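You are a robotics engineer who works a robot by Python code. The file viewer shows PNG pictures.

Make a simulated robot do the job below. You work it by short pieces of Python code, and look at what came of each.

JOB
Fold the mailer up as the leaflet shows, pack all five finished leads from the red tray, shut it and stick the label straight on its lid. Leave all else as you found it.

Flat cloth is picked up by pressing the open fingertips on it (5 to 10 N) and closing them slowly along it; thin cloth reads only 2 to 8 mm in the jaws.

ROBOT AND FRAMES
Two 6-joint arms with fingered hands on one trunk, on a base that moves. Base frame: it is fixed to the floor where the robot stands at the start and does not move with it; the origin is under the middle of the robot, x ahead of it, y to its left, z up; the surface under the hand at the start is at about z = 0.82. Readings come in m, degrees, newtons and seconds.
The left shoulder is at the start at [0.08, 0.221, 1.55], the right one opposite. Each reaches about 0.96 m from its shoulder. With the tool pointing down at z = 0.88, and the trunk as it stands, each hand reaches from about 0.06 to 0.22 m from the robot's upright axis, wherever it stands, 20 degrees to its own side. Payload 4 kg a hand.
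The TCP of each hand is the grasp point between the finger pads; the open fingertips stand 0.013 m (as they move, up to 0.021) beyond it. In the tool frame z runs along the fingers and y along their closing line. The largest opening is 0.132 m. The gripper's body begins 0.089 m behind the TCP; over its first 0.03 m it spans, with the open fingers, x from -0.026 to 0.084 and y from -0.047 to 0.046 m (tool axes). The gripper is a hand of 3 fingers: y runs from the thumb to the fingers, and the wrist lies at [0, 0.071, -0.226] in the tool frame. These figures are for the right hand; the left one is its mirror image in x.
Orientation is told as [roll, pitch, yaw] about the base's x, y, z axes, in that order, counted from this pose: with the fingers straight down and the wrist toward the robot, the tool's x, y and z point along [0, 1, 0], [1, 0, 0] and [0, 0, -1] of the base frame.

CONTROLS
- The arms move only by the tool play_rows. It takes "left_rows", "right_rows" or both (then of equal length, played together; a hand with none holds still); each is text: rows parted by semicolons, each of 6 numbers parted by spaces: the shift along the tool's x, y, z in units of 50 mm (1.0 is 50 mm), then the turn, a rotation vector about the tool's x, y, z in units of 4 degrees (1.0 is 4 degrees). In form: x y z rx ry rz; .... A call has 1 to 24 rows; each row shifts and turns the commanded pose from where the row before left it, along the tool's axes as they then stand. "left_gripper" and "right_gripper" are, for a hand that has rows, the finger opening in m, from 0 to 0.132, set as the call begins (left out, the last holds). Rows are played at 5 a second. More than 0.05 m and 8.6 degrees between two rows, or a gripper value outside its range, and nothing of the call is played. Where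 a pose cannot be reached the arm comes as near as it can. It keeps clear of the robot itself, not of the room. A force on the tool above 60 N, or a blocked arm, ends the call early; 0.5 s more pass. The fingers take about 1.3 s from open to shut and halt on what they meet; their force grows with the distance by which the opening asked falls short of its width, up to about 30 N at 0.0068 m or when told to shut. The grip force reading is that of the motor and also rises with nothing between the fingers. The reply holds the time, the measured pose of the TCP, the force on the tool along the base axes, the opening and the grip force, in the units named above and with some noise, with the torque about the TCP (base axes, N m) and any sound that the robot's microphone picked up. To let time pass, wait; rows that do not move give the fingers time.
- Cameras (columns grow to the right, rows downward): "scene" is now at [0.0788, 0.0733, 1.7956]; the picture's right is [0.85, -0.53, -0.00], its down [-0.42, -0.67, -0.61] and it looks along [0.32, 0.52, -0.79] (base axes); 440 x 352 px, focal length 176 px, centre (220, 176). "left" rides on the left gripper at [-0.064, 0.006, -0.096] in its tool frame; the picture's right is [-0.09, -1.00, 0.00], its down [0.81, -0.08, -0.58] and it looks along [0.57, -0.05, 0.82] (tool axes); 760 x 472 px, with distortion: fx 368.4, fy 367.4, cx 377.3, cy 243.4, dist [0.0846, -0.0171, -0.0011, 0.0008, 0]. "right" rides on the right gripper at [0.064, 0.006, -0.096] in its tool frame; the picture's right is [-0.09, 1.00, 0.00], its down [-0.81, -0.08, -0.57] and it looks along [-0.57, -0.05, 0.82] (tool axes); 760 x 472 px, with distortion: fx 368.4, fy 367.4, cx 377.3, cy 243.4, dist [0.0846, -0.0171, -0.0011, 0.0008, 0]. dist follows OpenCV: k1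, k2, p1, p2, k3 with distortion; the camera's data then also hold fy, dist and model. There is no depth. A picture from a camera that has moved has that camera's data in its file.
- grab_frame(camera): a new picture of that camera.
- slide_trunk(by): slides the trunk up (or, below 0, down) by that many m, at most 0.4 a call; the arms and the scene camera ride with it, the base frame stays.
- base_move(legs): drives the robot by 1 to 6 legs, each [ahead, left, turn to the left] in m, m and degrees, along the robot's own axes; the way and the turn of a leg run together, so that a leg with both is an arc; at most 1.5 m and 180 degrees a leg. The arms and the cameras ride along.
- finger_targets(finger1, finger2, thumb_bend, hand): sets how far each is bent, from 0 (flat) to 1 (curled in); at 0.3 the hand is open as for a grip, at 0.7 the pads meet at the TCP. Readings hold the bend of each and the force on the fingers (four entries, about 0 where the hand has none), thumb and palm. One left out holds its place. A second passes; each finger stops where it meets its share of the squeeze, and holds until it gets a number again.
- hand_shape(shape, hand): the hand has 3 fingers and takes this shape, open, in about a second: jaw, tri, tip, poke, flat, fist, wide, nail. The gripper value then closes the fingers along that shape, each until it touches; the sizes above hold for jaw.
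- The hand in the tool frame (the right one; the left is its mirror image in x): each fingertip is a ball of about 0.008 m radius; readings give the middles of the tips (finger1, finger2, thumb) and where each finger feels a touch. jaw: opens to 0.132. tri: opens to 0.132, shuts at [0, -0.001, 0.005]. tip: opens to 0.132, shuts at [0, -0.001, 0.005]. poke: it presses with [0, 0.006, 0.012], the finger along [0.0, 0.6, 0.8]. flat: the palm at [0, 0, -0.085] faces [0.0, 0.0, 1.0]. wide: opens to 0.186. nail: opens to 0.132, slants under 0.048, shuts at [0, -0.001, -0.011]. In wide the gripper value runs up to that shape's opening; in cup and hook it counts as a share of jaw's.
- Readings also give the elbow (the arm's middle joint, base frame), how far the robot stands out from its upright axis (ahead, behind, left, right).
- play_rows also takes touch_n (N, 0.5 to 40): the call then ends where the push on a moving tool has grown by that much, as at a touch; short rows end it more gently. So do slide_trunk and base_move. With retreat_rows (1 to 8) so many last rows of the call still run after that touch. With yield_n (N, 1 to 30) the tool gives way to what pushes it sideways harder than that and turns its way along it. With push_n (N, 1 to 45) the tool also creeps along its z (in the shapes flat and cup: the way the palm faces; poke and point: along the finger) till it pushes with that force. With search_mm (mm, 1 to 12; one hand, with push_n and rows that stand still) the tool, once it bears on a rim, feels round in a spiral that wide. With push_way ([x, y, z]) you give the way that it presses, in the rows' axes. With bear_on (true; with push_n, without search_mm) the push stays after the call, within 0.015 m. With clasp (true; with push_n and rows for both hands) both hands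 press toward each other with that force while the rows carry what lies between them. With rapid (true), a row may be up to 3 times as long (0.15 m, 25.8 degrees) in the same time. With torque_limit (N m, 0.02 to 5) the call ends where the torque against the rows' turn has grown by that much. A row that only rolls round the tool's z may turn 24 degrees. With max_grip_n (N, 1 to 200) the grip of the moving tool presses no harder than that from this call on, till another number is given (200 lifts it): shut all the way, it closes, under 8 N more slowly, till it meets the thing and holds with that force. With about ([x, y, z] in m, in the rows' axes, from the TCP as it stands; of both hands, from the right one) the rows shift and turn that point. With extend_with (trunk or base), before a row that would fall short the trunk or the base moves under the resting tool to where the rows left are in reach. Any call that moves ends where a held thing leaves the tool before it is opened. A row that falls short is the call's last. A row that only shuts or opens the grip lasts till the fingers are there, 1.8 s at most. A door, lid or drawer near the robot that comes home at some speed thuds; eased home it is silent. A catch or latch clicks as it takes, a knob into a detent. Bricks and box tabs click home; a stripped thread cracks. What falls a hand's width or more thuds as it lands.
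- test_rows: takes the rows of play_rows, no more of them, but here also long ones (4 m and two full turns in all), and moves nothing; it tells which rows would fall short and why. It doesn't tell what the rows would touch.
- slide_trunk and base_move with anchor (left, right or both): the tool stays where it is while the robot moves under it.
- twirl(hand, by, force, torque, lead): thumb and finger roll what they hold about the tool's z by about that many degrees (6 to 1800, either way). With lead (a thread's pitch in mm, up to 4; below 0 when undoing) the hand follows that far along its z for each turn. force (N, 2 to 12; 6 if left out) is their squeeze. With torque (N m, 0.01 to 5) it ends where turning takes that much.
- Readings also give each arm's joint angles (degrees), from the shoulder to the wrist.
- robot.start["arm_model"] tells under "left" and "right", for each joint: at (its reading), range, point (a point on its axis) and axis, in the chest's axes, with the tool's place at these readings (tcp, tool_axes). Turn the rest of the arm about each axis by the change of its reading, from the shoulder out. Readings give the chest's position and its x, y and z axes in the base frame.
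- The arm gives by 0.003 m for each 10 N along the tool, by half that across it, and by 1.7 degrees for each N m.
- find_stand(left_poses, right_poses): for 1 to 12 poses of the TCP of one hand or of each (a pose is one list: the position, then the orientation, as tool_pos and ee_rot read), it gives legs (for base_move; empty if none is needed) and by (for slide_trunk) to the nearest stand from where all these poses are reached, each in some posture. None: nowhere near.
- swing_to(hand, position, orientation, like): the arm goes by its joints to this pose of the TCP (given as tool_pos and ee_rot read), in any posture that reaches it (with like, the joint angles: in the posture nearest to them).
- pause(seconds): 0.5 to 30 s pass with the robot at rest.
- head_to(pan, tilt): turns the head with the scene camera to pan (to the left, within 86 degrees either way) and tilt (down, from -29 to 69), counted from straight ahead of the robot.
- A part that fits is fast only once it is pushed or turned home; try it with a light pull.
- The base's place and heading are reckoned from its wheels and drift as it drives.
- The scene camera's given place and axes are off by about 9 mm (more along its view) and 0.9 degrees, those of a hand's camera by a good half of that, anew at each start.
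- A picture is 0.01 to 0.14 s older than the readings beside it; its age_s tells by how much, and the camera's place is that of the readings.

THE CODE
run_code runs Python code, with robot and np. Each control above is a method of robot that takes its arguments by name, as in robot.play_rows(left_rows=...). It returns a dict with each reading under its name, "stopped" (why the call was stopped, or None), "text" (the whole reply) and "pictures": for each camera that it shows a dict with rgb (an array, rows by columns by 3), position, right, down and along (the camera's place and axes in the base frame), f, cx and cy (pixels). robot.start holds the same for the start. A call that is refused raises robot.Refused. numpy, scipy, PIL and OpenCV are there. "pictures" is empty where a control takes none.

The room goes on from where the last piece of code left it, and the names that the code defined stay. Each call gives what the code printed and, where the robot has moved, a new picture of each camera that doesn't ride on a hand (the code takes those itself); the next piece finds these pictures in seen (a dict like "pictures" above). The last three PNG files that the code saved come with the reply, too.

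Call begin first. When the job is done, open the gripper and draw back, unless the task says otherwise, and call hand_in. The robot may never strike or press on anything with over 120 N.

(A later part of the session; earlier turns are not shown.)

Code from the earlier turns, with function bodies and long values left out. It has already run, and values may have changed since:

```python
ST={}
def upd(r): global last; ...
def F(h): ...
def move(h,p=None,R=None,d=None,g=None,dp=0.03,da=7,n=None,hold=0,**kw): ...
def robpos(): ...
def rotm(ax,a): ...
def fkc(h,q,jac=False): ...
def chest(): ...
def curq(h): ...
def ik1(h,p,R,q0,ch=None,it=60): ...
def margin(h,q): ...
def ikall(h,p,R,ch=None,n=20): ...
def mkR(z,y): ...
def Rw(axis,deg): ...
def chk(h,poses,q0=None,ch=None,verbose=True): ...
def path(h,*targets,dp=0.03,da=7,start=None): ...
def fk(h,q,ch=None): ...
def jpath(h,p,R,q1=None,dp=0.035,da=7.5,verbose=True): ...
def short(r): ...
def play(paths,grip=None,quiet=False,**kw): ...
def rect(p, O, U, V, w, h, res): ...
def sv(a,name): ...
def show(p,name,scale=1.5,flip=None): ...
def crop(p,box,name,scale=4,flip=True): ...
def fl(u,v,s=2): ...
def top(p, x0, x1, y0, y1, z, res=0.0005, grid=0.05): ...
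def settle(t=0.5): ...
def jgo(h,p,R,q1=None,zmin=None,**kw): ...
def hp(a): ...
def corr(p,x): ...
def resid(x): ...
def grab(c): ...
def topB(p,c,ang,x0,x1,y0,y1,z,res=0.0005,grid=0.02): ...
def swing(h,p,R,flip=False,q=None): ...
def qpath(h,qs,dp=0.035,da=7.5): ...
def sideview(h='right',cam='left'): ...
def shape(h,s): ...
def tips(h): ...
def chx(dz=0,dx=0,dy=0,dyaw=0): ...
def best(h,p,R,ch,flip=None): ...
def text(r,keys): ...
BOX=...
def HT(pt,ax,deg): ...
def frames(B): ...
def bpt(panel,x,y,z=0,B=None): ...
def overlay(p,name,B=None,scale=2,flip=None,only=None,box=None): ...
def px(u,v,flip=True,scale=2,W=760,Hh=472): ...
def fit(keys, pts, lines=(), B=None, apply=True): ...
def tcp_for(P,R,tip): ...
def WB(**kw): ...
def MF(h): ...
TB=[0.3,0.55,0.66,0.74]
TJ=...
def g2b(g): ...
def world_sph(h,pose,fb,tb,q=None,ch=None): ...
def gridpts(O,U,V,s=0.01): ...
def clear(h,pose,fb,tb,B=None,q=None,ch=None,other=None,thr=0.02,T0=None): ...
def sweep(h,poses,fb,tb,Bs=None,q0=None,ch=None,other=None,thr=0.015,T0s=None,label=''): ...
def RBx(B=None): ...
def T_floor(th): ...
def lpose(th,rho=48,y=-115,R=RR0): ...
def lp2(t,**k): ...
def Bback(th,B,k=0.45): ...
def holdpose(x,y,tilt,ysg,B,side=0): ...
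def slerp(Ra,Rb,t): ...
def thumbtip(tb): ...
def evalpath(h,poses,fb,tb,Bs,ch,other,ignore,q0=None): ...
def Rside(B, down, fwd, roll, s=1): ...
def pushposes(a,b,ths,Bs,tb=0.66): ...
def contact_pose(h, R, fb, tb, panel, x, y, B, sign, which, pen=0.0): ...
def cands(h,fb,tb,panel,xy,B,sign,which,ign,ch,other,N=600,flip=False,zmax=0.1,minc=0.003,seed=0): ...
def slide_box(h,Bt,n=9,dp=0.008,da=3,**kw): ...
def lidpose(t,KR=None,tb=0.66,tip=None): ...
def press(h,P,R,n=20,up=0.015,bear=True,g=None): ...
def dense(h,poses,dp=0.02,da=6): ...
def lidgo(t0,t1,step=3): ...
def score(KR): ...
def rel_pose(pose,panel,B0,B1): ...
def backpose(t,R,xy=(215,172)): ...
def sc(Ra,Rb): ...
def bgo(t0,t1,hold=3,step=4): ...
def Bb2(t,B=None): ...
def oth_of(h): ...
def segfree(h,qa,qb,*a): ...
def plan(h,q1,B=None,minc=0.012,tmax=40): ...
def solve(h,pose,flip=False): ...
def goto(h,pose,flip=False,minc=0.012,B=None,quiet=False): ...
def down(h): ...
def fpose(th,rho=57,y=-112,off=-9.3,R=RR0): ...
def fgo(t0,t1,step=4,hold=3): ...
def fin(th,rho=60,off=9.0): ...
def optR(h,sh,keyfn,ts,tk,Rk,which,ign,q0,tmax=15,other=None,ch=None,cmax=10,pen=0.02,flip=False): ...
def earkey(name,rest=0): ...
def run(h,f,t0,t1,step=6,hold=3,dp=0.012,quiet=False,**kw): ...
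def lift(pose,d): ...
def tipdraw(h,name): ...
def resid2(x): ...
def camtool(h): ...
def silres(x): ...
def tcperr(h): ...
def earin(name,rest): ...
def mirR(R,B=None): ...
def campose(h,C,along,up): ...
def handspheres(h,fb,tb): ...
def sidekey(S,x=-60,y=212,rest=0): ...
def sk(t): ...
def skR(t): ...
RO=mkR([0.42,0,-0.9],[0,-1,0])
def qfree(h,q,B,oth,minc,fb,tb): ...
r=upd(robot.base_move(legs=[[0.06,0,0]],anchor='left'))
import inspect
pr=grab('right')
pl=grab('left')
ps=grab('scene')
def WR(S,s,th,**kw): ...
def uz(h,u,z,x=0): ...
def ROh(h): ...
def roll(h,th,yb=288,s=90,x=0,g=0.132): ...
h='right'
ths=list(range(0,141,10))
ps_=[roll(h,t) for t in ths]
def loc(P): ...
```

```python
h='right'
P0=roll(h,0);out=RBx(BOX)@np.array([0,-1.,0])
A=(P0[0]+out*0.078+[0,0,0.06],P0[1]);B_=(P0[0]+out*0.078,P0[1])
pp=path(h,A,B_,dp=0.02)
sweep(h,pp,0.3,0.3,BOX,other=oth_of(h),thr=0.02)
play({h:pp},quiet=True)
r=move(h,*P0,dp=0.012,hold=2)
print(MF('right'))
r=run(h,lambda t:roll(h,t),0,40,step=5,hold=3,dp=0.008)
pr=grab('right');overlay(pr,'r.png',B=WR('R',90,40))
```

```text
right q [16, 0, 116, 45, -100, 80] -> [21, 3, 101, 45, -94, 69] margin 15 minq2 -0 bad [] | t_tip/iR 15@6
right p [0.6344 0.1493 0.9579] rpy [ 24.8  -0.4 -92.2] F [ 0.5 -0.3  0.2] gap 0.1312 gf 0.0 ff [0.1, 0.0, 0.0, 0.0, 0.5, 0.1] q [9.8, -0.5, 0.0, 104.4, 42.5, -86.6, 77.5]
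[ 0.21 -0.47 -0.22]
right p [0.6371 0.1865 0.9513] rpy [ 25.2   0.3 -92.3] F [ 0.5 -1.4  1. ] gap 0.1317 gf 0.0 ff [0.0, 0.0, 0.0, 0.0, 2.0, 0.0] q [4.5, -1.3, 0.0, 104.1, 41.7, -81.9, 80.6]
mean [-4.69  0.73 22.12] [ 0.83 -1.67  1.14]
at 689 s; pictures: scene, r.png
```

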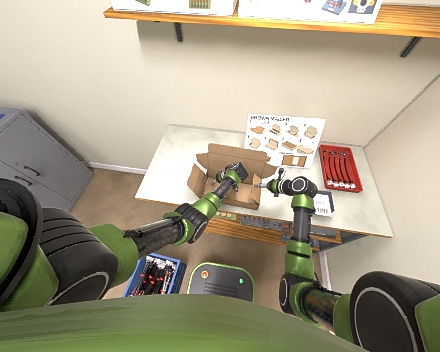

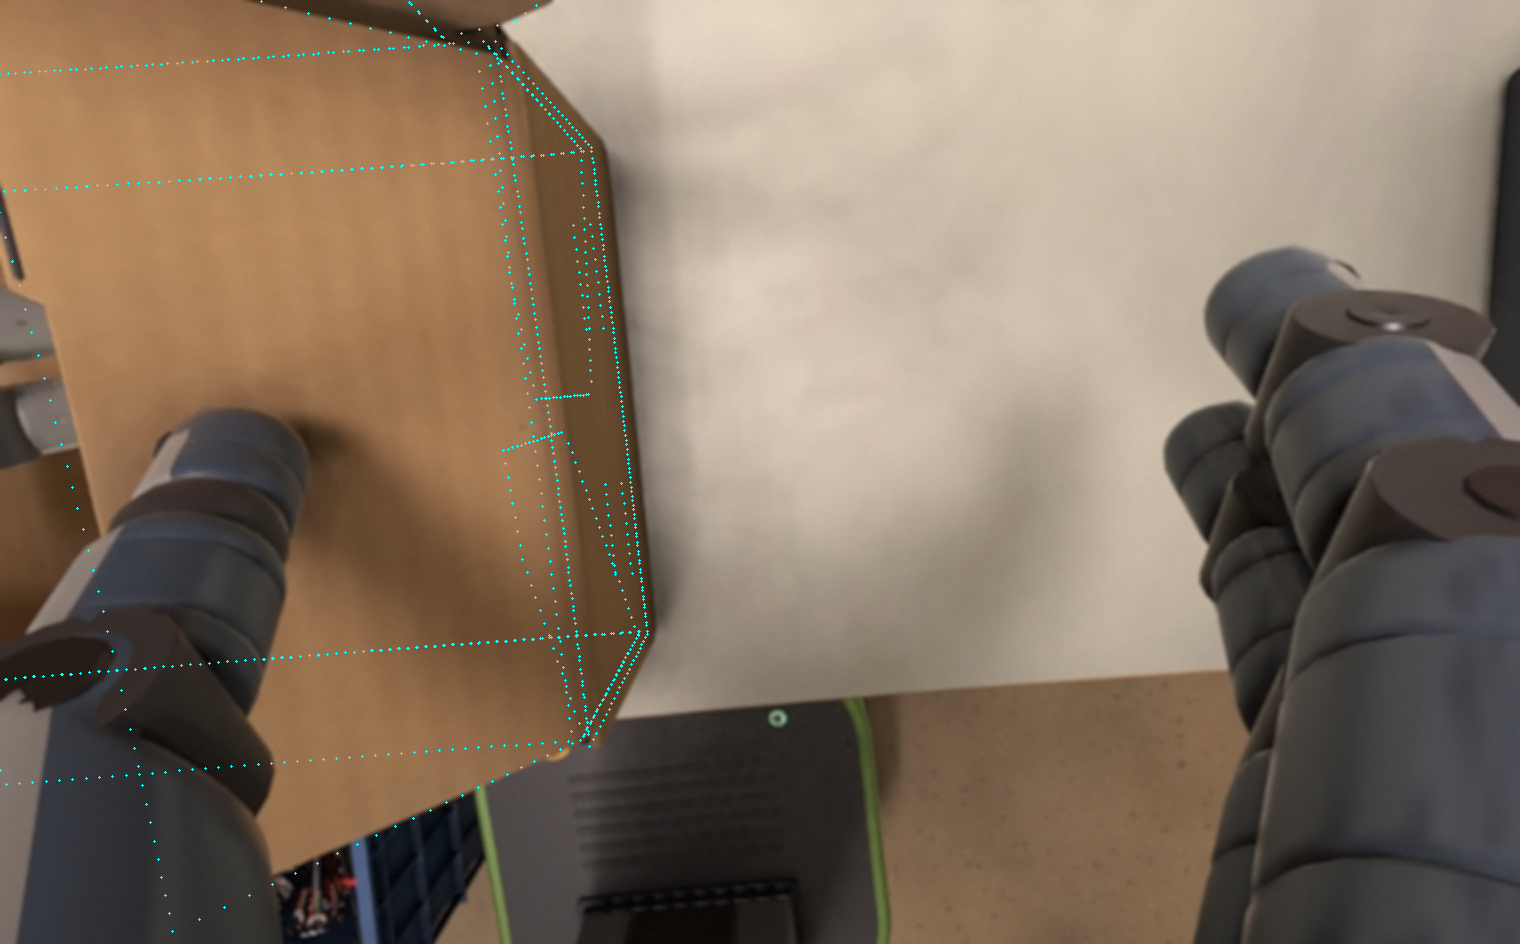

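```python
r=run(h,lambda t:roll(h,t),40,90,step=5,hold=3,dp=0.008)
pr=grab('right');overlay(pr,'r.png',B=WR('R',90,90))
```

```text
right p [0.6369 0.2164 0.9156] rpy [ 24.8   0.1 -91.6] F [-0.6 -1.1  1.3] gap 0.1317 gf 0.1 ff [0.0, 0.0, 0.1, 0.1, 1.7, 0.0] q [-0.1, -1.3, 0.0, 98.2, 40.9, -75.0, 79.7]
mean [-4.68  0.37 21.98] [-0.36 -0.55  1.66]
at 692 s; pictures: scene, r.png
```

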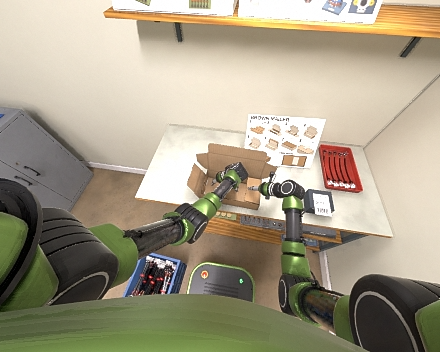

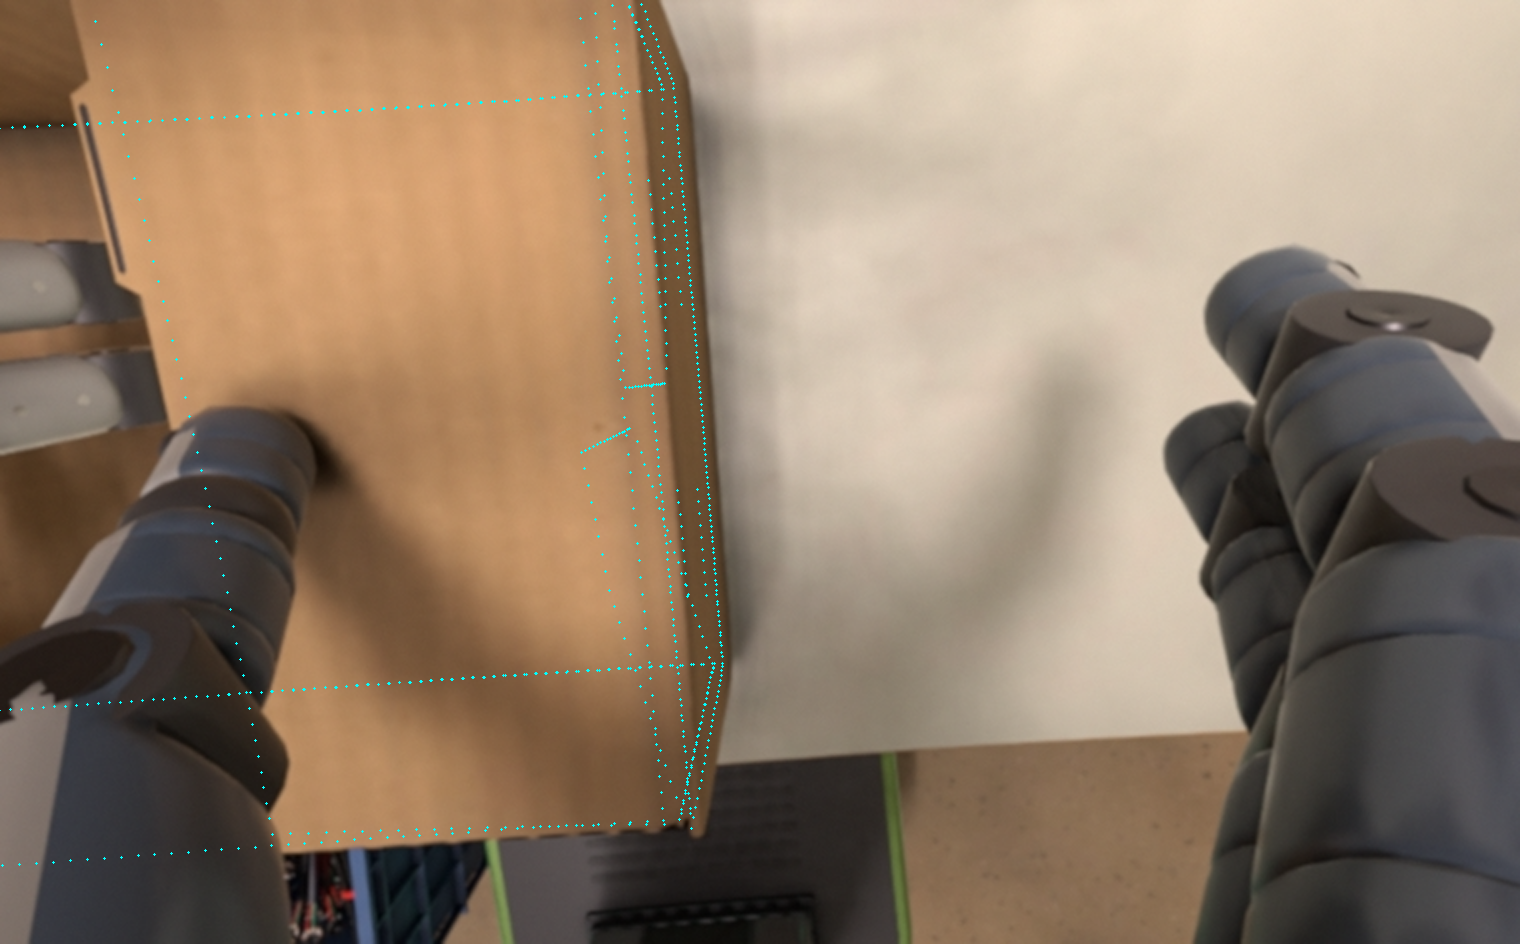

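```python
def ftip(h,ps,g):
    b=g2b(g);t=thumbtip(b);return ps[0]+ps[1]@np.array([0,-t[1],t[2]])
seq=[(95,0.115),(100,0.098),(105,0.082),(110,0.068),(115,0.058),(120,0.052)]
for th,g in seq:
    p_=roll(h,th,g=g);b=g2b(g)
    print(th,g,loc(p_[0]),loc(ftip(h,p_,g)),{k:round(v*1000,1) for k,v in clear(h,p_,b,b,WR('R',90,th),other=oth_of(h),thr=0.008).items()})
for th,g in seq:
    r=move(h,*roll(h,th,g=g),g=g,n=2,quiet=True)
    print(th,F(h).round(1),last['right_finger forces'],last['right_finger_gap'])
    if r['stopped'] or np.linalg.norm(F(h))>9: break
pr=grab('right');overlay(pr,'r.png',B=WR('R',90,th))
```

```text
95 0.115 [  -1.7 -165.8   85.4] [   0.  -232.1   81.8] {'t_tip/iR': np.float64(0.1)}
100 0.098 [  -1.7 -156.8   80.6] [   0.  -214.4   77. ] {'t_tip/iR': np.float64(0.1)}
105 0.082 [  -1.7 -149.    75.8] [   0.  -198.7   72.2] {'t_tip/iR': np.float64(0.1)}
110 0.068 [  -1.7 -142.6   71.1] [  -0.  -185.4   67.4] {'t_tip/iR': np.float64(0.1)}
115 0.058 [  -1.7 -138.5   66.3] [  -0.  -176.5   62.7] {'t_tip/iR': np.float64(0.1)}
120 0.052 [  -1.7 -136.9   61.7] [  -0.  -171.8   58.1] {'f_tip/sR': np.float64(5.6), 't_tip/iR': np.float64(0.1)}
95 [-0.6  1.5  1.8] [0.1, 0.0, 0.1, 0.0, 1.8, 0.0] 0.1155
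100 [-0.2  0.5 -0.2] [0.1, 0.1, 0.0, 0.0, 0.8, 0.0] 0.0977
105 [-1.2  7.6  1.7] [3.0, 4.1, 0.1, 0.0, 13.9, 0.0] 0.0615
110 [-1.   3.4  2.9] [0.1, 0.0, 0.1, 0.0, 6.2, 0.0] 0.0703
115 [-0.5 -0.3  3.3] [10.2, 8.9, 0.0, 0.1, 21.9, 0.0] 0.0594
120 [-4.4 -4.8  8.7] [14.2, 13.9, 0.0, 0.1, 26.7, 0.1] 0.057
at 698 s; pictures: scene, r.png
```

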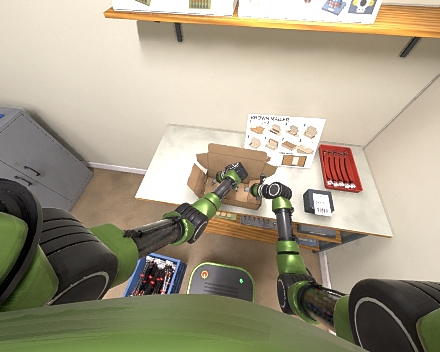

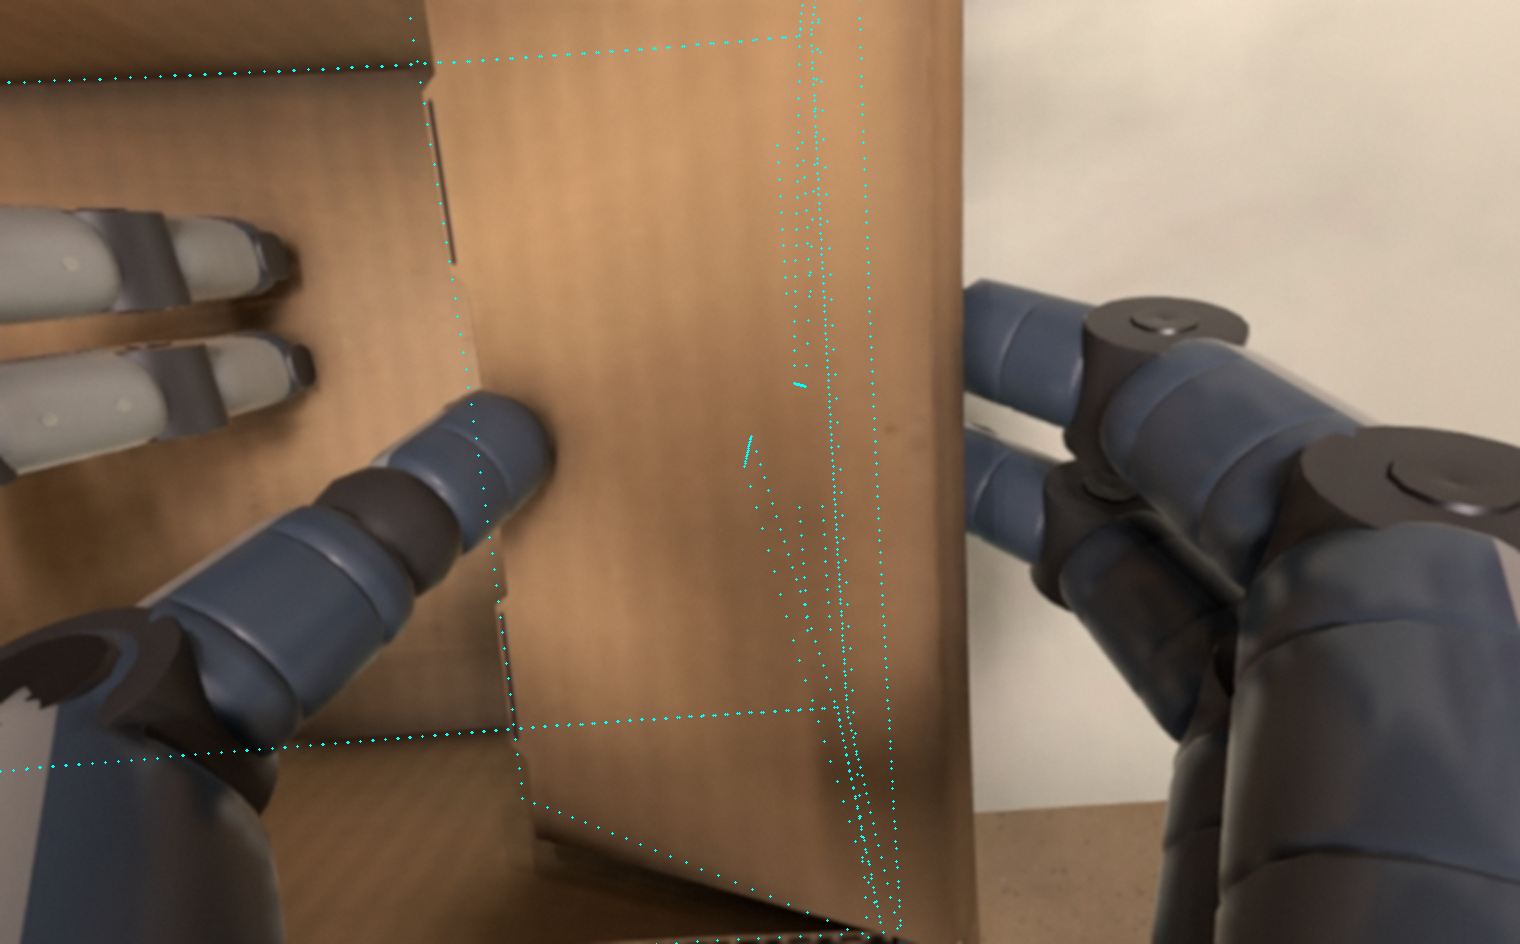

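```python
print(last['text'][:2500])
for t in tips('right'): print(loc(ST['right'][0]+ST['right'][1]@t))
print(loc(ST['right'][0]))
```

```text
t: 698.0
left_tool_pos: [0.5315, 0.5977, 0.8356]
left_ee_rot: [9.4, -1.0, -77.4]
left_ft_force: [-2.6, 0.7, 22.0]
left_still pressing with: 22
left_moment: [-0.07, 0.18, 0.02]
left_finger_gap: 0.1318
left_gripper_force: 0.1
left_shape: jaw
left_bend: [0.3, 0.3, 0.3]
left_finger forces: [10.8, 0.2, 0.1, 0.0, 10.4, 0.1]
left_fingertips: [[-0.0124, 0.0727, 0.0049], [0.0117, 0.0733, 0.0046], [-0.0006, -0.076, 0.0035]]
left_touch: [[-0.0142, 0.0791, 0.011], -, [-0.0015, -0.0774, 0.0101]]
left_joint angles: [-25.6, 25.3, 0.0, 52.2, -38.9, -87.2, -59.0]
left_elbow: [0.1878, 0.5786, 1.1686]
right_tool_pos: [0.546, 0.4177, 0.8868]
right_ee_rot: [25.1, -1.1, -75.9]
right_ft_force: [-2.9, -5.8, 8.7]
right_moment: [-0.54, -0.09, 0.24]
right_finger_gap: 0.057
right_gripper_force: 27.0
right_shape: jaw
right_bend: [0.53, 0.54, 0.51]
right_finger forces: [14.2, 13.9, 0.0, 0.1, 26.7, 0.1]
right_fingertips: [[0.0126, 0.036, 0.0058], [-0.0118, 0.0341, 0.0046], [0.0, -0.0374, 0.0028]]
right_touch: [[0.0125, 0.0322, 0.0039], [-0.0112, 0.0287, 0.0039], [-0.0004, -0.0402, 0.0131]]
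right_joint angles: [-6.2, -0.6, 0.0, 92.8, 38.6, -67.4, 81.5]
right_elbow: [0.1536, 0.2004, 1.1145]
right joints allow a turn about the tool's z of: [60.0, -140.0]
trunk travel left (down, up): [-0.745, 0.095]
robot x, y, heading: [-0.0163, 0.3784, 16.1]
stands out: [0.613, 0.29, 0.315, 0.301]
chest position: [-0.0183, 0.3744, 1.4922]
chest axes: [[0.9605, 0.2783, 0.0013], [-0.2783, 0.9605, 0.001], [-0.001, -0.0013, 1.0]]
head pan, tilt: [8.0, 58.1]
[  13.6 -173.9   64.3]
[  -9.  -172.3   55. ]
[   0.6 -100.6   60.2]
[  -0.4 -138.    63.5]
at 698 s; pictures: none, as the robot has not moved
```

```python
def st():
    T=[loc(ST[h][0]+ST[h][1]@t) for t in tips(h)]
    print('tcp',loc(ST[h][0]),'f',T[0],T[1],'t',T[2],'F',F(h).round(1),'ff',last[h+'_finger forces'],'gap',last[h+'_finger_gap'],'M',last[h+'_moment'],[ (k,last[k]) for k in last if 'sound' in k or 'heard' in k])
r=move(h,uz(h,138,58,-1.7),ROh(h),g=0.063,n=2,hold=1,quiet=True,max_grip_n=5);st()
r=move(h,uz(h,137,50,-1.7),ROh(h),n=3,hold=1,quiet=True);st()
pr=grab('right');overlay(pr,'r.png',B=WR('R',90,130))
```

```text
tcp [  -1.3 -135.    54.6] f [  11.1 -174.3   55.4] [ -11.  -171.6   44.2] t [  0.7 -94.6  52.6] F [-0.8 -0.6 -0.3] ff [0.0, 0.1, 0.0, 0.0, 0.5, 0.0] gap 0.0617 M [0.01, 0.02, -0.04] []
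tcp [  -1.6 -137.6   51.4] f [  11.2 -176.8   52.8] [ -10.9 -174.4   41.5] t [  0.1 -97.3  48.7] F [-0.9  0.5  1.8] ff [0.0, 0.0, 0.0, 0.0, 0.6, 0.1] gap 0.0623 M [0.06, 0.02, -0.01] []
at 700 s; pictures: scene, r.png
```

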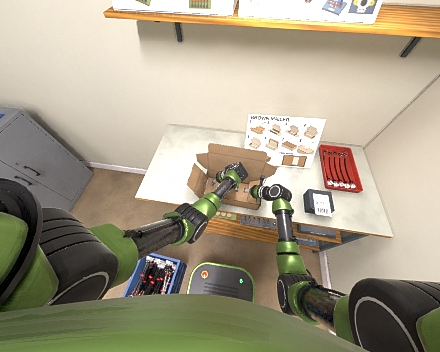

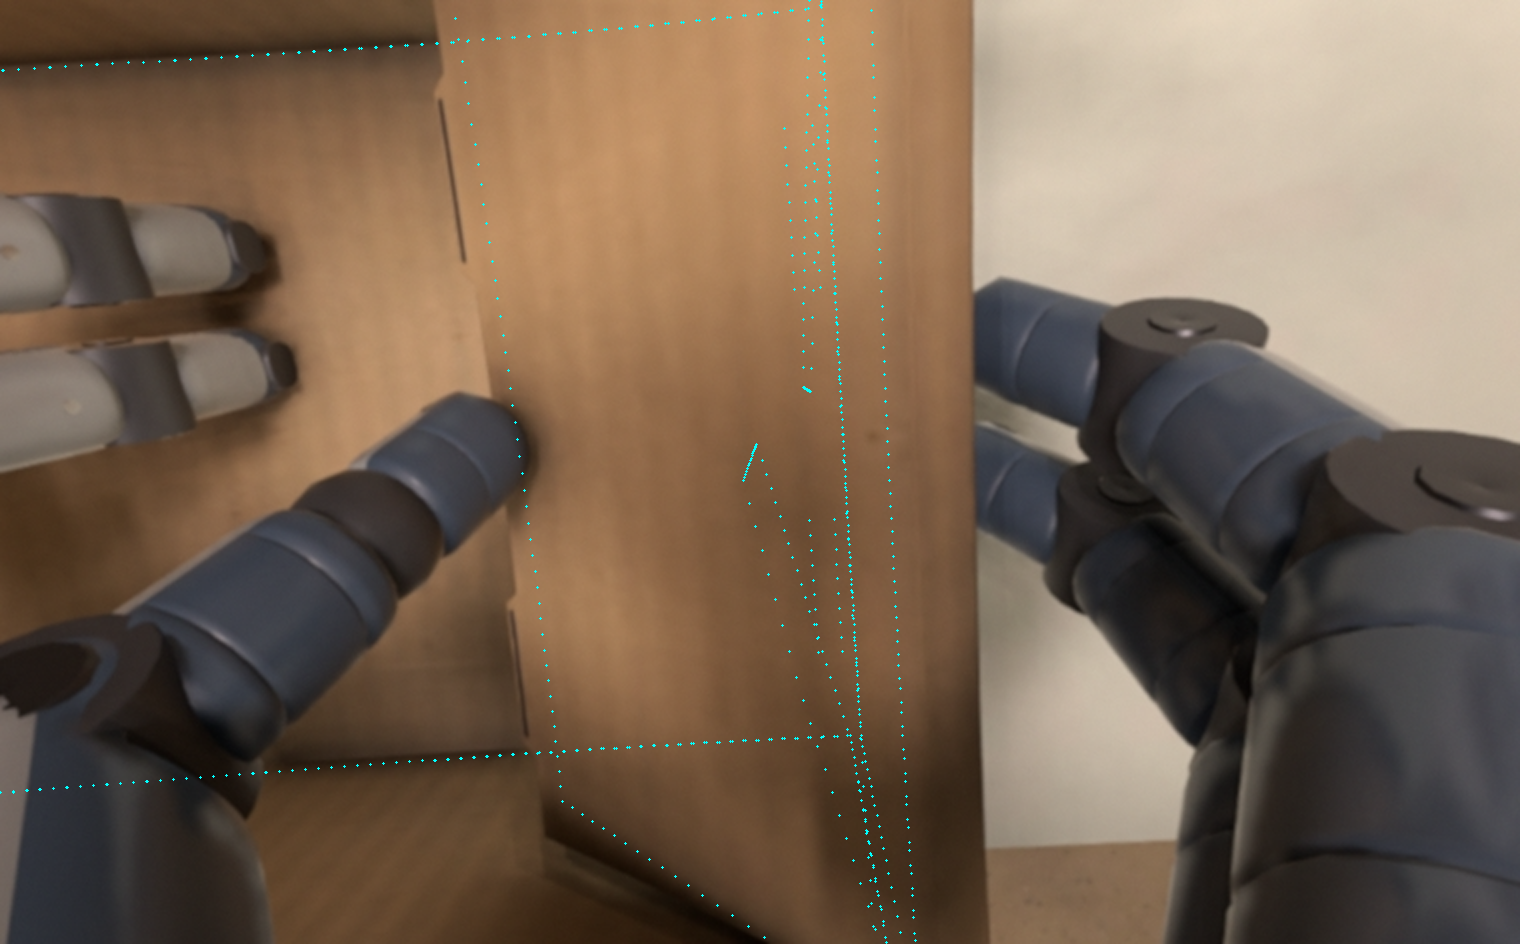

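```python
for g,u,z in [(0.053,135,47),(0.044,137,43),(0.034,141.5,39),(0.024,146,35)]:
    r=move(h,uz(h,u,z,-1.7),ROh(h),g=g,n=2,hold=1,quiet=True);st()
    if r['stopped'] or np.linalg.norm(F(h))>9: break
pr=grab('right');overlay(pr,'r.png',B=WR('R',90,160))
```

```text
tcp [  -0.6 -136.7   47.4] f [  12.3 -169.1   47.8] [  -9.  -168.8   38. ] t [   1.1 -103.7   43.7] F [ 0.6 -1.9  2.2] ff [1.0, 1.5, 0.1, 0.1, 0.7, 0.1] gap 0.0494 M [-0.06, 0.01, 0.02] []
tcp [  -2.3 -136.6   43.6] f [  11.  -167.2   44. ] [ -10.9 -168.    34.2] t [  -0.2 -107.    39.4] F [ 1.2 -5.6  3.8] ff [2.9, 3.3, 0.0, 0.0, 1.1, 0.0] gap 0.045 M [-0.08, -0.05, 0.01] []
tcp [  -3.6 -141.5   37.7] f [   9.2 -168.7   38.1] [ -13.  -168.1   27.5] t [  -1.7 -114.8   33.9] F [-0.8 -3.2  3. ] ff [1.8, 3.0, 0.0, 0.0, 1.5, 0.0] gap 0.0386 M [-0.06, -0.01, 0.01] []
tcp [  -1.4 -144.8   34.5] f [  11.8 -169.3   35.3] [  -9.7 -169.    25. ] t [   0.5 -119.1   31.5] F [-2.  -1.6  2.6] ff [1.4, 2.2, 0.0, 0.0, 1.6, 0.0] gap 0.034 M [-0.04, 0.03, -0.01] []
at 705 s; pictures: scene, r.png
```

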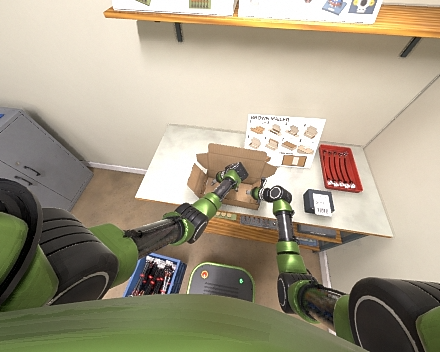

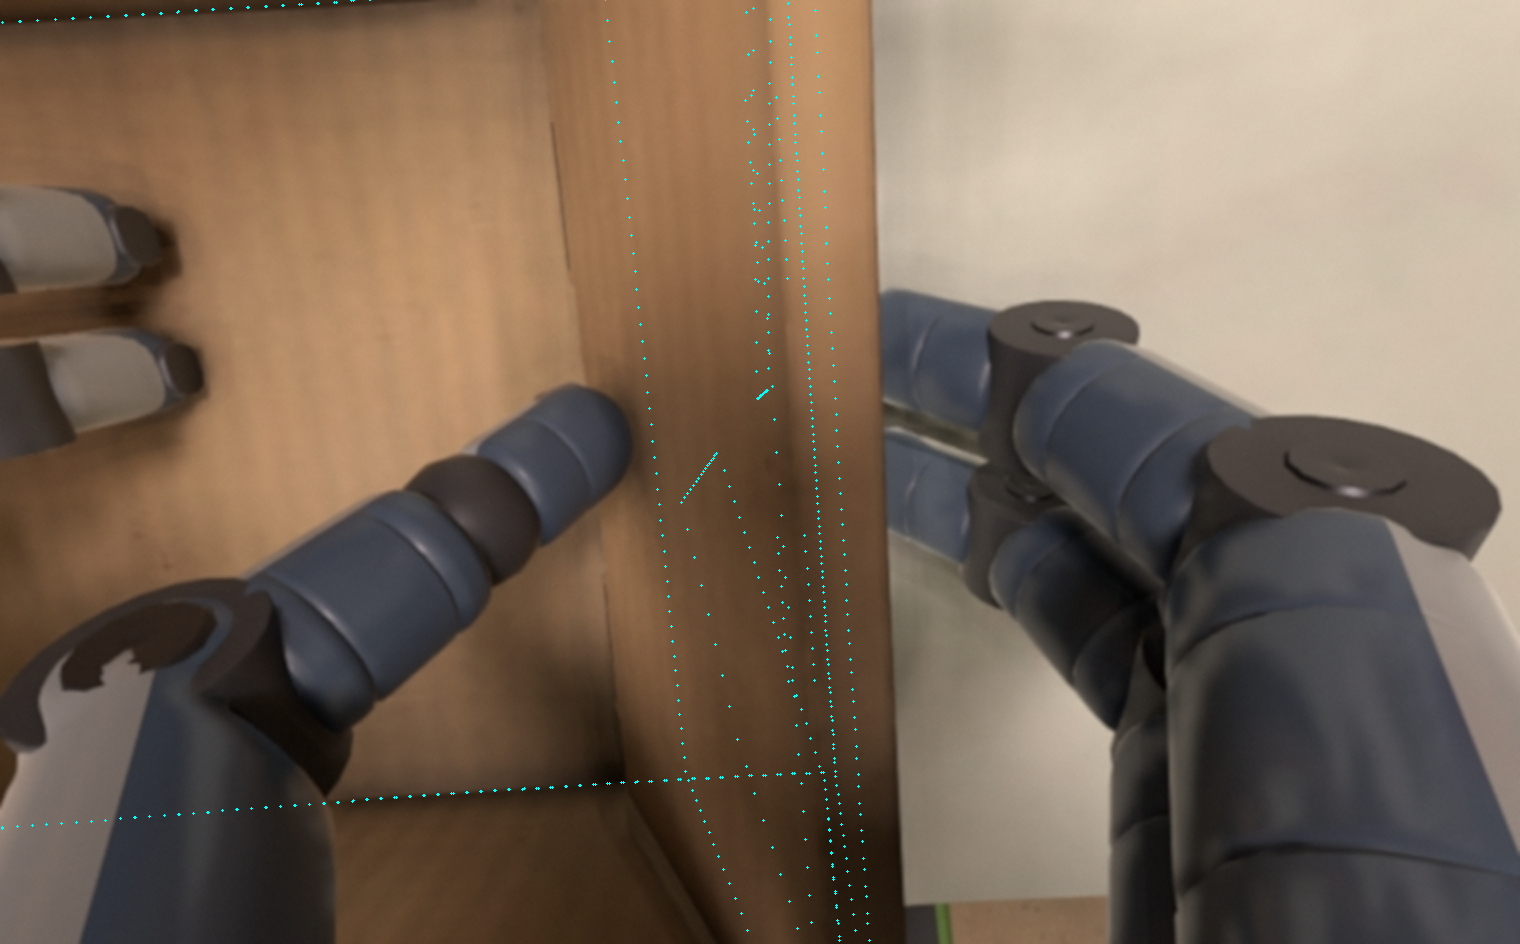

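```python
for g,u,z,mg in [(0.02,150,32,8),(0.012,154,31,10)]:
    r=move(h,uz(h,u,z,-1.7),ROh(h),g=g,n=3,hold=2,quiet=True,max_grip_n=mg);st()
    if r['stopped'] or np.linalg.norm(F(h))>9: break
pr=grab('right');overlay(pr,'r.png',B=WR('R',90,170))
```

```text
tcp [   0.1 -150.2   31.5] f [  12.8 -168.9   32.8] [  -8.6 -168.2   23.3] t [   1.1 -131.    28.4] F [ 0.1 -1.9  2. ] ff [3.0, 3.1, 0.1, 0.0, 3.2, 0.0] gap 0.0252 M [-0.05, -0.01, -0.01] []
tcp [  -1.5 -151.9   32.2] f [  10.9 -167.9   34.4] [ -10.6 -168.2   23.3] t [  -0.4 -132.7   29.1] F [2.1 2.4 4.1] ff [2.9, 3.7, 0.0, 0.0, 9.1, 0.0] gap 0.0231 M [-0.01, 0.0, 0.01] []
at 708 s; pictures: scene, r.png
```

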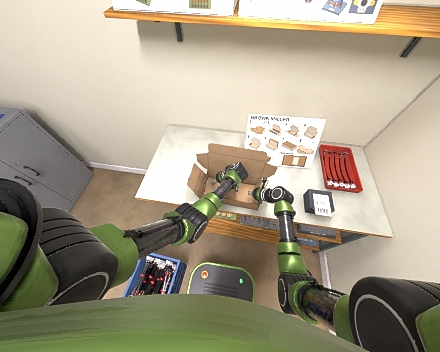

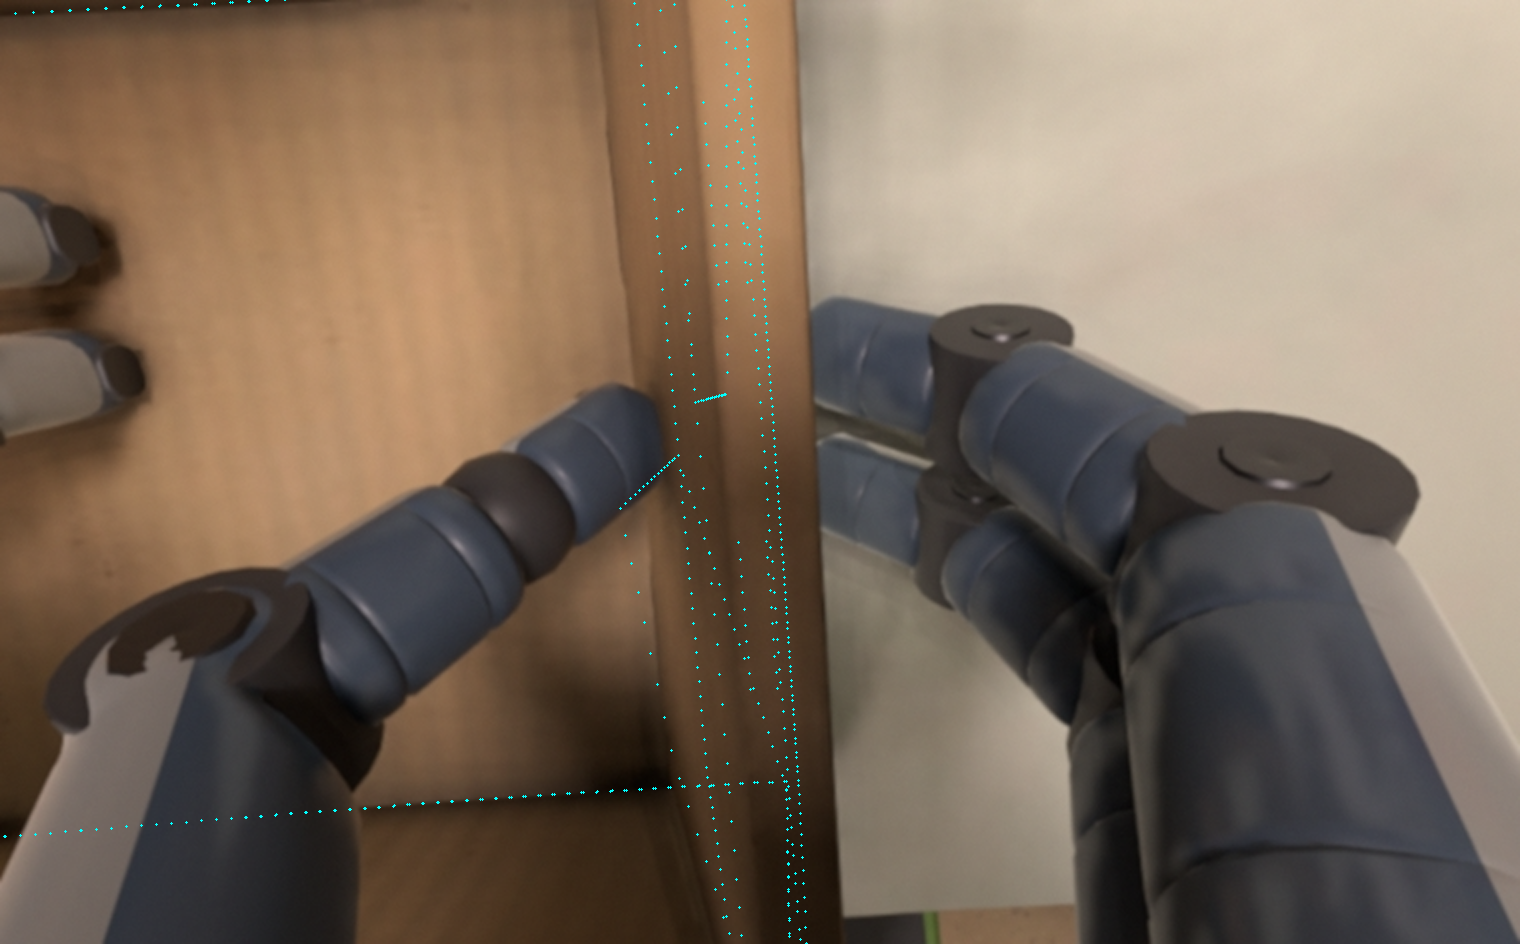

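```python
r=move(h,uz(h,153.5,33.5,-1.7),ROh(h),g=0.005,n=2,hold=4,quiet=True,max_grip_n=18);st()
print([l for l in r['text'].split('\n') if 'sound' in l.lower() or 'click' in l.lower() or 'hear' in l.lower()])
pr=grab('right');overlay(pr,'r.png',B=WR('R',90,180))
```

```text
tcp [  -0.5 -153.8   33.1] f [  12.5 -169.2   34.4] [  -9.9 -167.7   24.5] t [   0.3 -136.9   31.3] F [3.5 3.1 0.1] ff [5.0, 6.2, 0.0, 0.0, 13.2, 0.0] gap 0.0214 M [0.01, -0.01, 0.03] []
[]
at 709 s; pictures: scene, r.png
```

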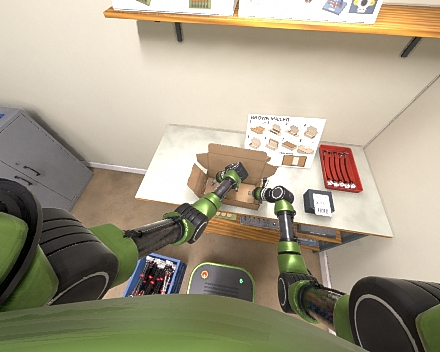

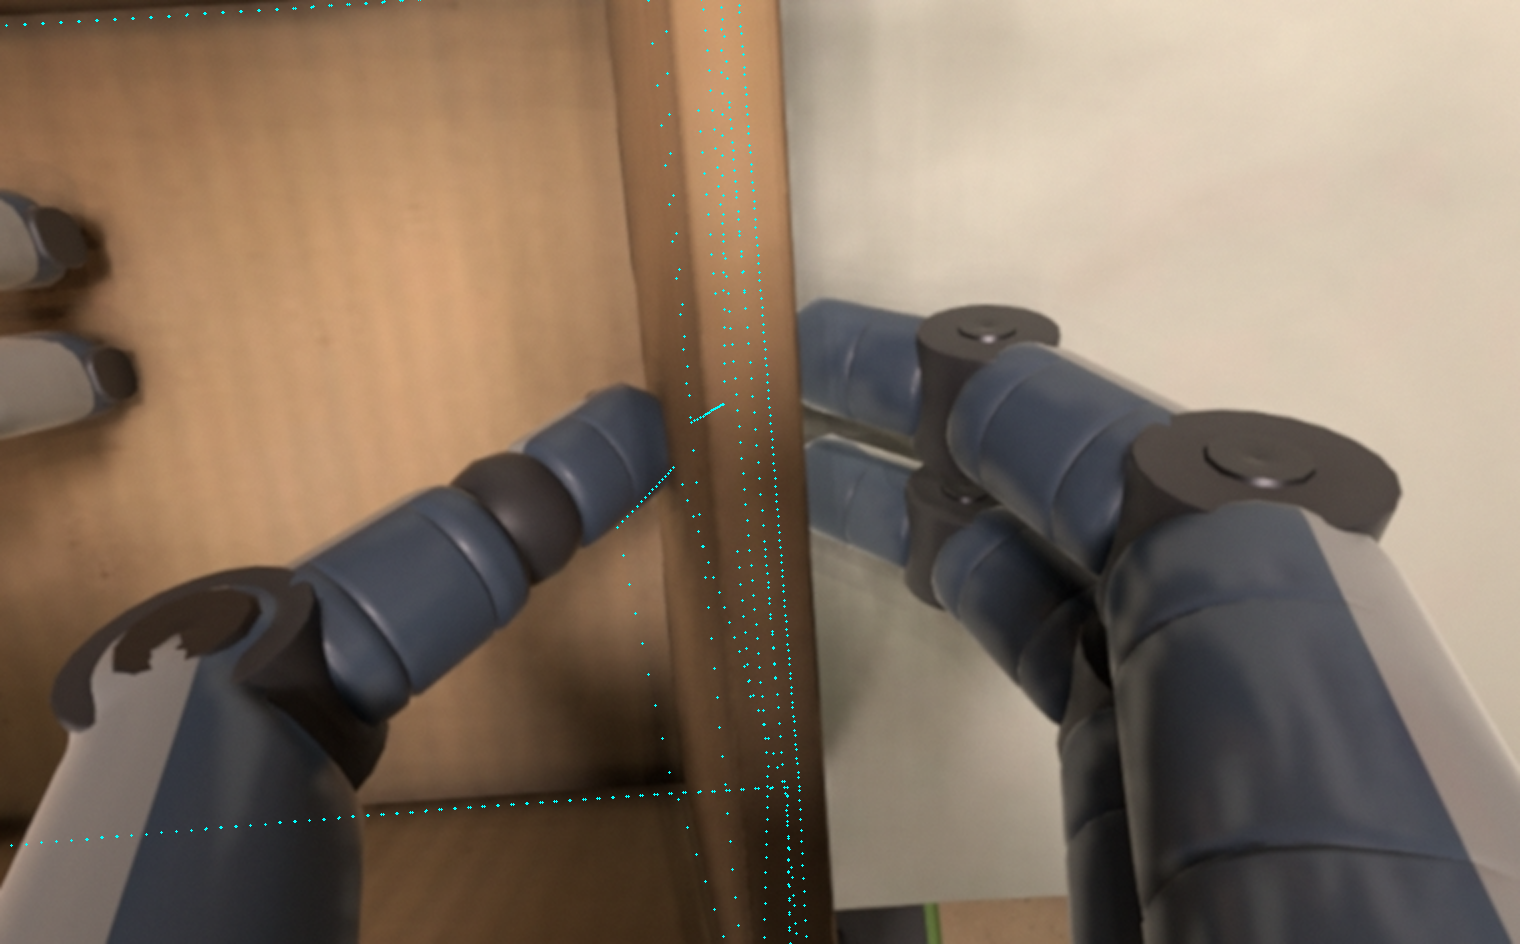

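```python
def snd(r): 
    x=[l for l in r['text'].split('\n') if any(w in l.lower() for w in ('sound','click','hear','thud','crack','micro'))]
    if x: print('SOUND',x)
r=move(h,uz(h,155,33.5,-1.7),ROh(h),g=0.0,n=2,hold=8,quiet=True,max_grip_n=25);st();snd(r)
print(last['right_touch'])
pr=grab('right');overlay(pr,'r.png',B=WR('R',90,180))
```

```text
tcp [  -2.  -156.9   33.2] f [  10.3 -168.1   36.3] [ -11.7 -166.8   26. ] t [  -2.  -147.1   31.3] F [ 3.9 -2.3 -0.2] ff [8.2, 9.4, 0.0, 0.1, 15.7, 0.0] gap 0.0154 M [-0.05, -0.01, -0.02] []
[[0.0121, 0.0052, 0.0032], [-0.0116, 0.0047, 0.0032], [0.0003, -0.0039, 0.0003]]
at 712 s; pictures: scene, r.png
```

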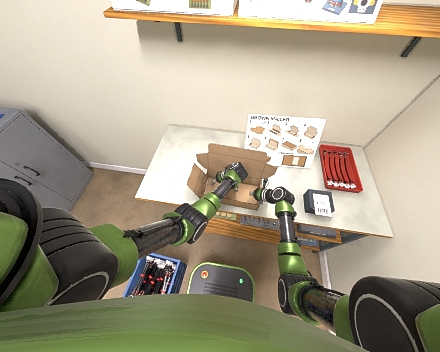

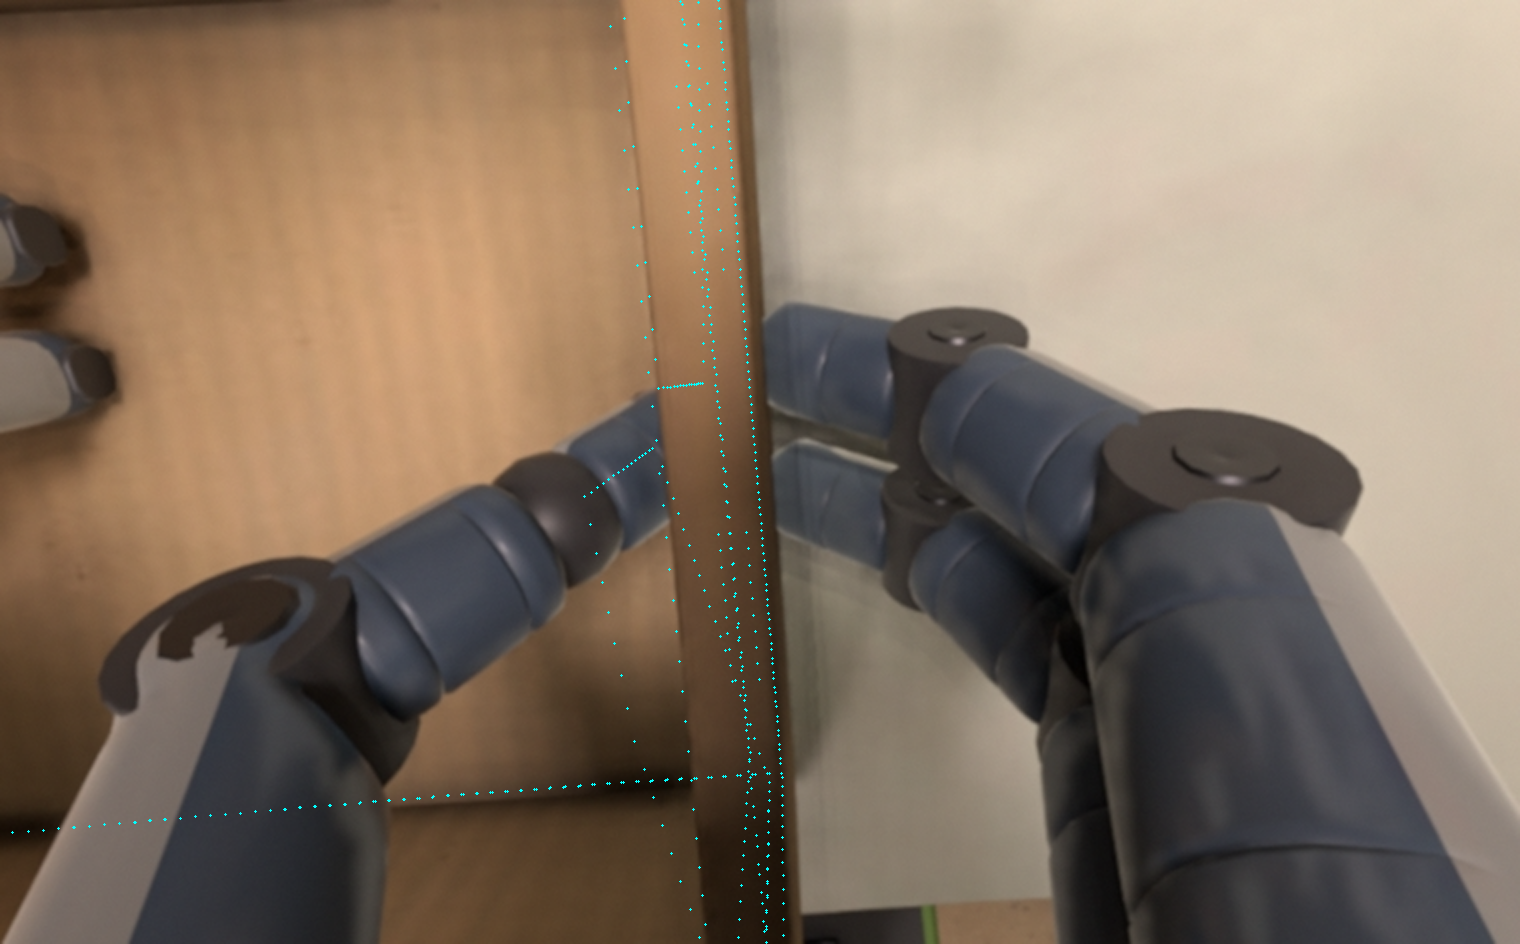

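```python
print(r['text'][-900:]); print([k for k in r.keys()])
r=move(h,hold=15,quiet=True);st();snd(r)
```

```text
force: [4.4, -1.1, -0.2]
right_mean force: [4.78, -0.02, 0.11]
right_moment: [-0.05, -0.01, -0.02]
right_finger_gap: 0.0154
right_gripper_force: 25.4
right_shape: jaw
right_bend: [0.69, 0.7, 0.66]
right_finger forces: [8.2, 9.4, 0.0, 0.1, 15.7, 0.0]
right_fingertips: [[0.0125, 0.0112, 0.0024], [-0.0118, 0.0099, 0.0024], [-0.0008, -0.0098, 0.0017]]
right_touch: [[0.0121, 0.0052, 0.0032], [-0.0116, 0.0047, 0.0032], [0.0003, -0.0039, 0.0003]]
right_joint angles: [-2.9, -0.9, 0.0, 87.7, 42.1, -65.0, 75.3]
right_elbow: [0.1487, 0.1998, 1.1172]
right joints allow a turn about the tool's z of: [60.0, -270.0]
trunk travel left (down, up): [-0.745, 0.095]
robot x, y, heading: [-0.0163, 0.3785, 16.1]
stands out: [0.614, 0.29, 0.315, 0.297]
chest position: [-0.0157, 0.3758, 1.4929]
chest axes: [[0.9604, 0.2786, -0.0003], [-0.2786, 0.9604, 0.0007], [0.0005, -0.0006, 1.0]]
head pan, tilt: [8.0, 58.1]
['stopped', 'text', 't', 'left_tool_pos', 'left_ee_rot', 'left_ft_force', 'left_mean force', 'left_still pressing with', 'left_moment', 'left_finger_gap', 'left_gripper_force', 'left_shape', 'left_bend', 'left_finger forces', 'left_fingertips', 'left_touch', 'left_joint angles', 'left_elbow', 'right_tool_pos', 'right_ee_rot', 'right_ft_force', 'right_mean force', 'right_moment', 'right_finger_gap', 'right_gripper_force', 'right_shape', 'right_bend', 'right_finger forces', 'right_fingertips', 'right_touch', 'right_joint angles', 'right_elbow', "right joints allow a turn about the tool's z of", 'trunk travel left (down, up)', 'robot x, y, heading', 'stands out', 'chest position', 'chest axes', 'head pan, tilt', 'pictures']
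tcp [  -2.1 -157.1   33.5] f [   9.8 -166.9   35.6] [ -11.8 -167.    26.3] t [  -1.7 -146.3   32.8] F [ 3.1 -2.7  0.3] ff [8.9, 9.6, 0.0, 0.1, 16.5, 0.1] gap 0.0139 M [-0.01, -0.04, 0.02] []
at 715 s; pictures: scene
```

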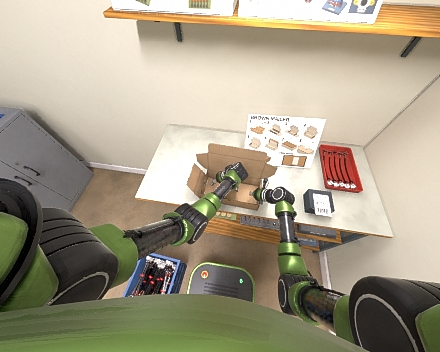

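```python
r=move(h,uz(h,155,33.5,-1.7),ROh(h),g=0.022,n=1,hold=3,quiet=True);st();snd(r)
r=move(h,uz(h,147,33.5,-1.7),ROh(h),g=0.05,n=2,hold=3,quiet=True);st();snd(r)
pr=grab('right');show(pr,'r.png',2)
```

```text
tcp [  -3.4 -152.2   31.8] f [   9.6 -166.5   32.9] [ -12.7 -166.2   22.2] t [  -2.8 -137.8   30. ] F [ 0.5 -0.8 -0.5] ff [0.6, 0.5, 0.0, 0.0, 0.0, 0.0] gap 0.0212 M [-0.01, 0.0, 0.0] []
tcp [  -1.6 -148.1   35. ] f [  11.2 -181.5   35.9] [  -9.6 -181.7   24.9] t [  -0.4 -114.4   31.2] F [-0.8 -0.4  0.4] ff [0.1, 0.0, 0.0, 0.0, 0.1, 0.0] gap 0.0498 M [-0.02, 0.01, 0.0] []
at 718 s; pictures: scene, r.png
```

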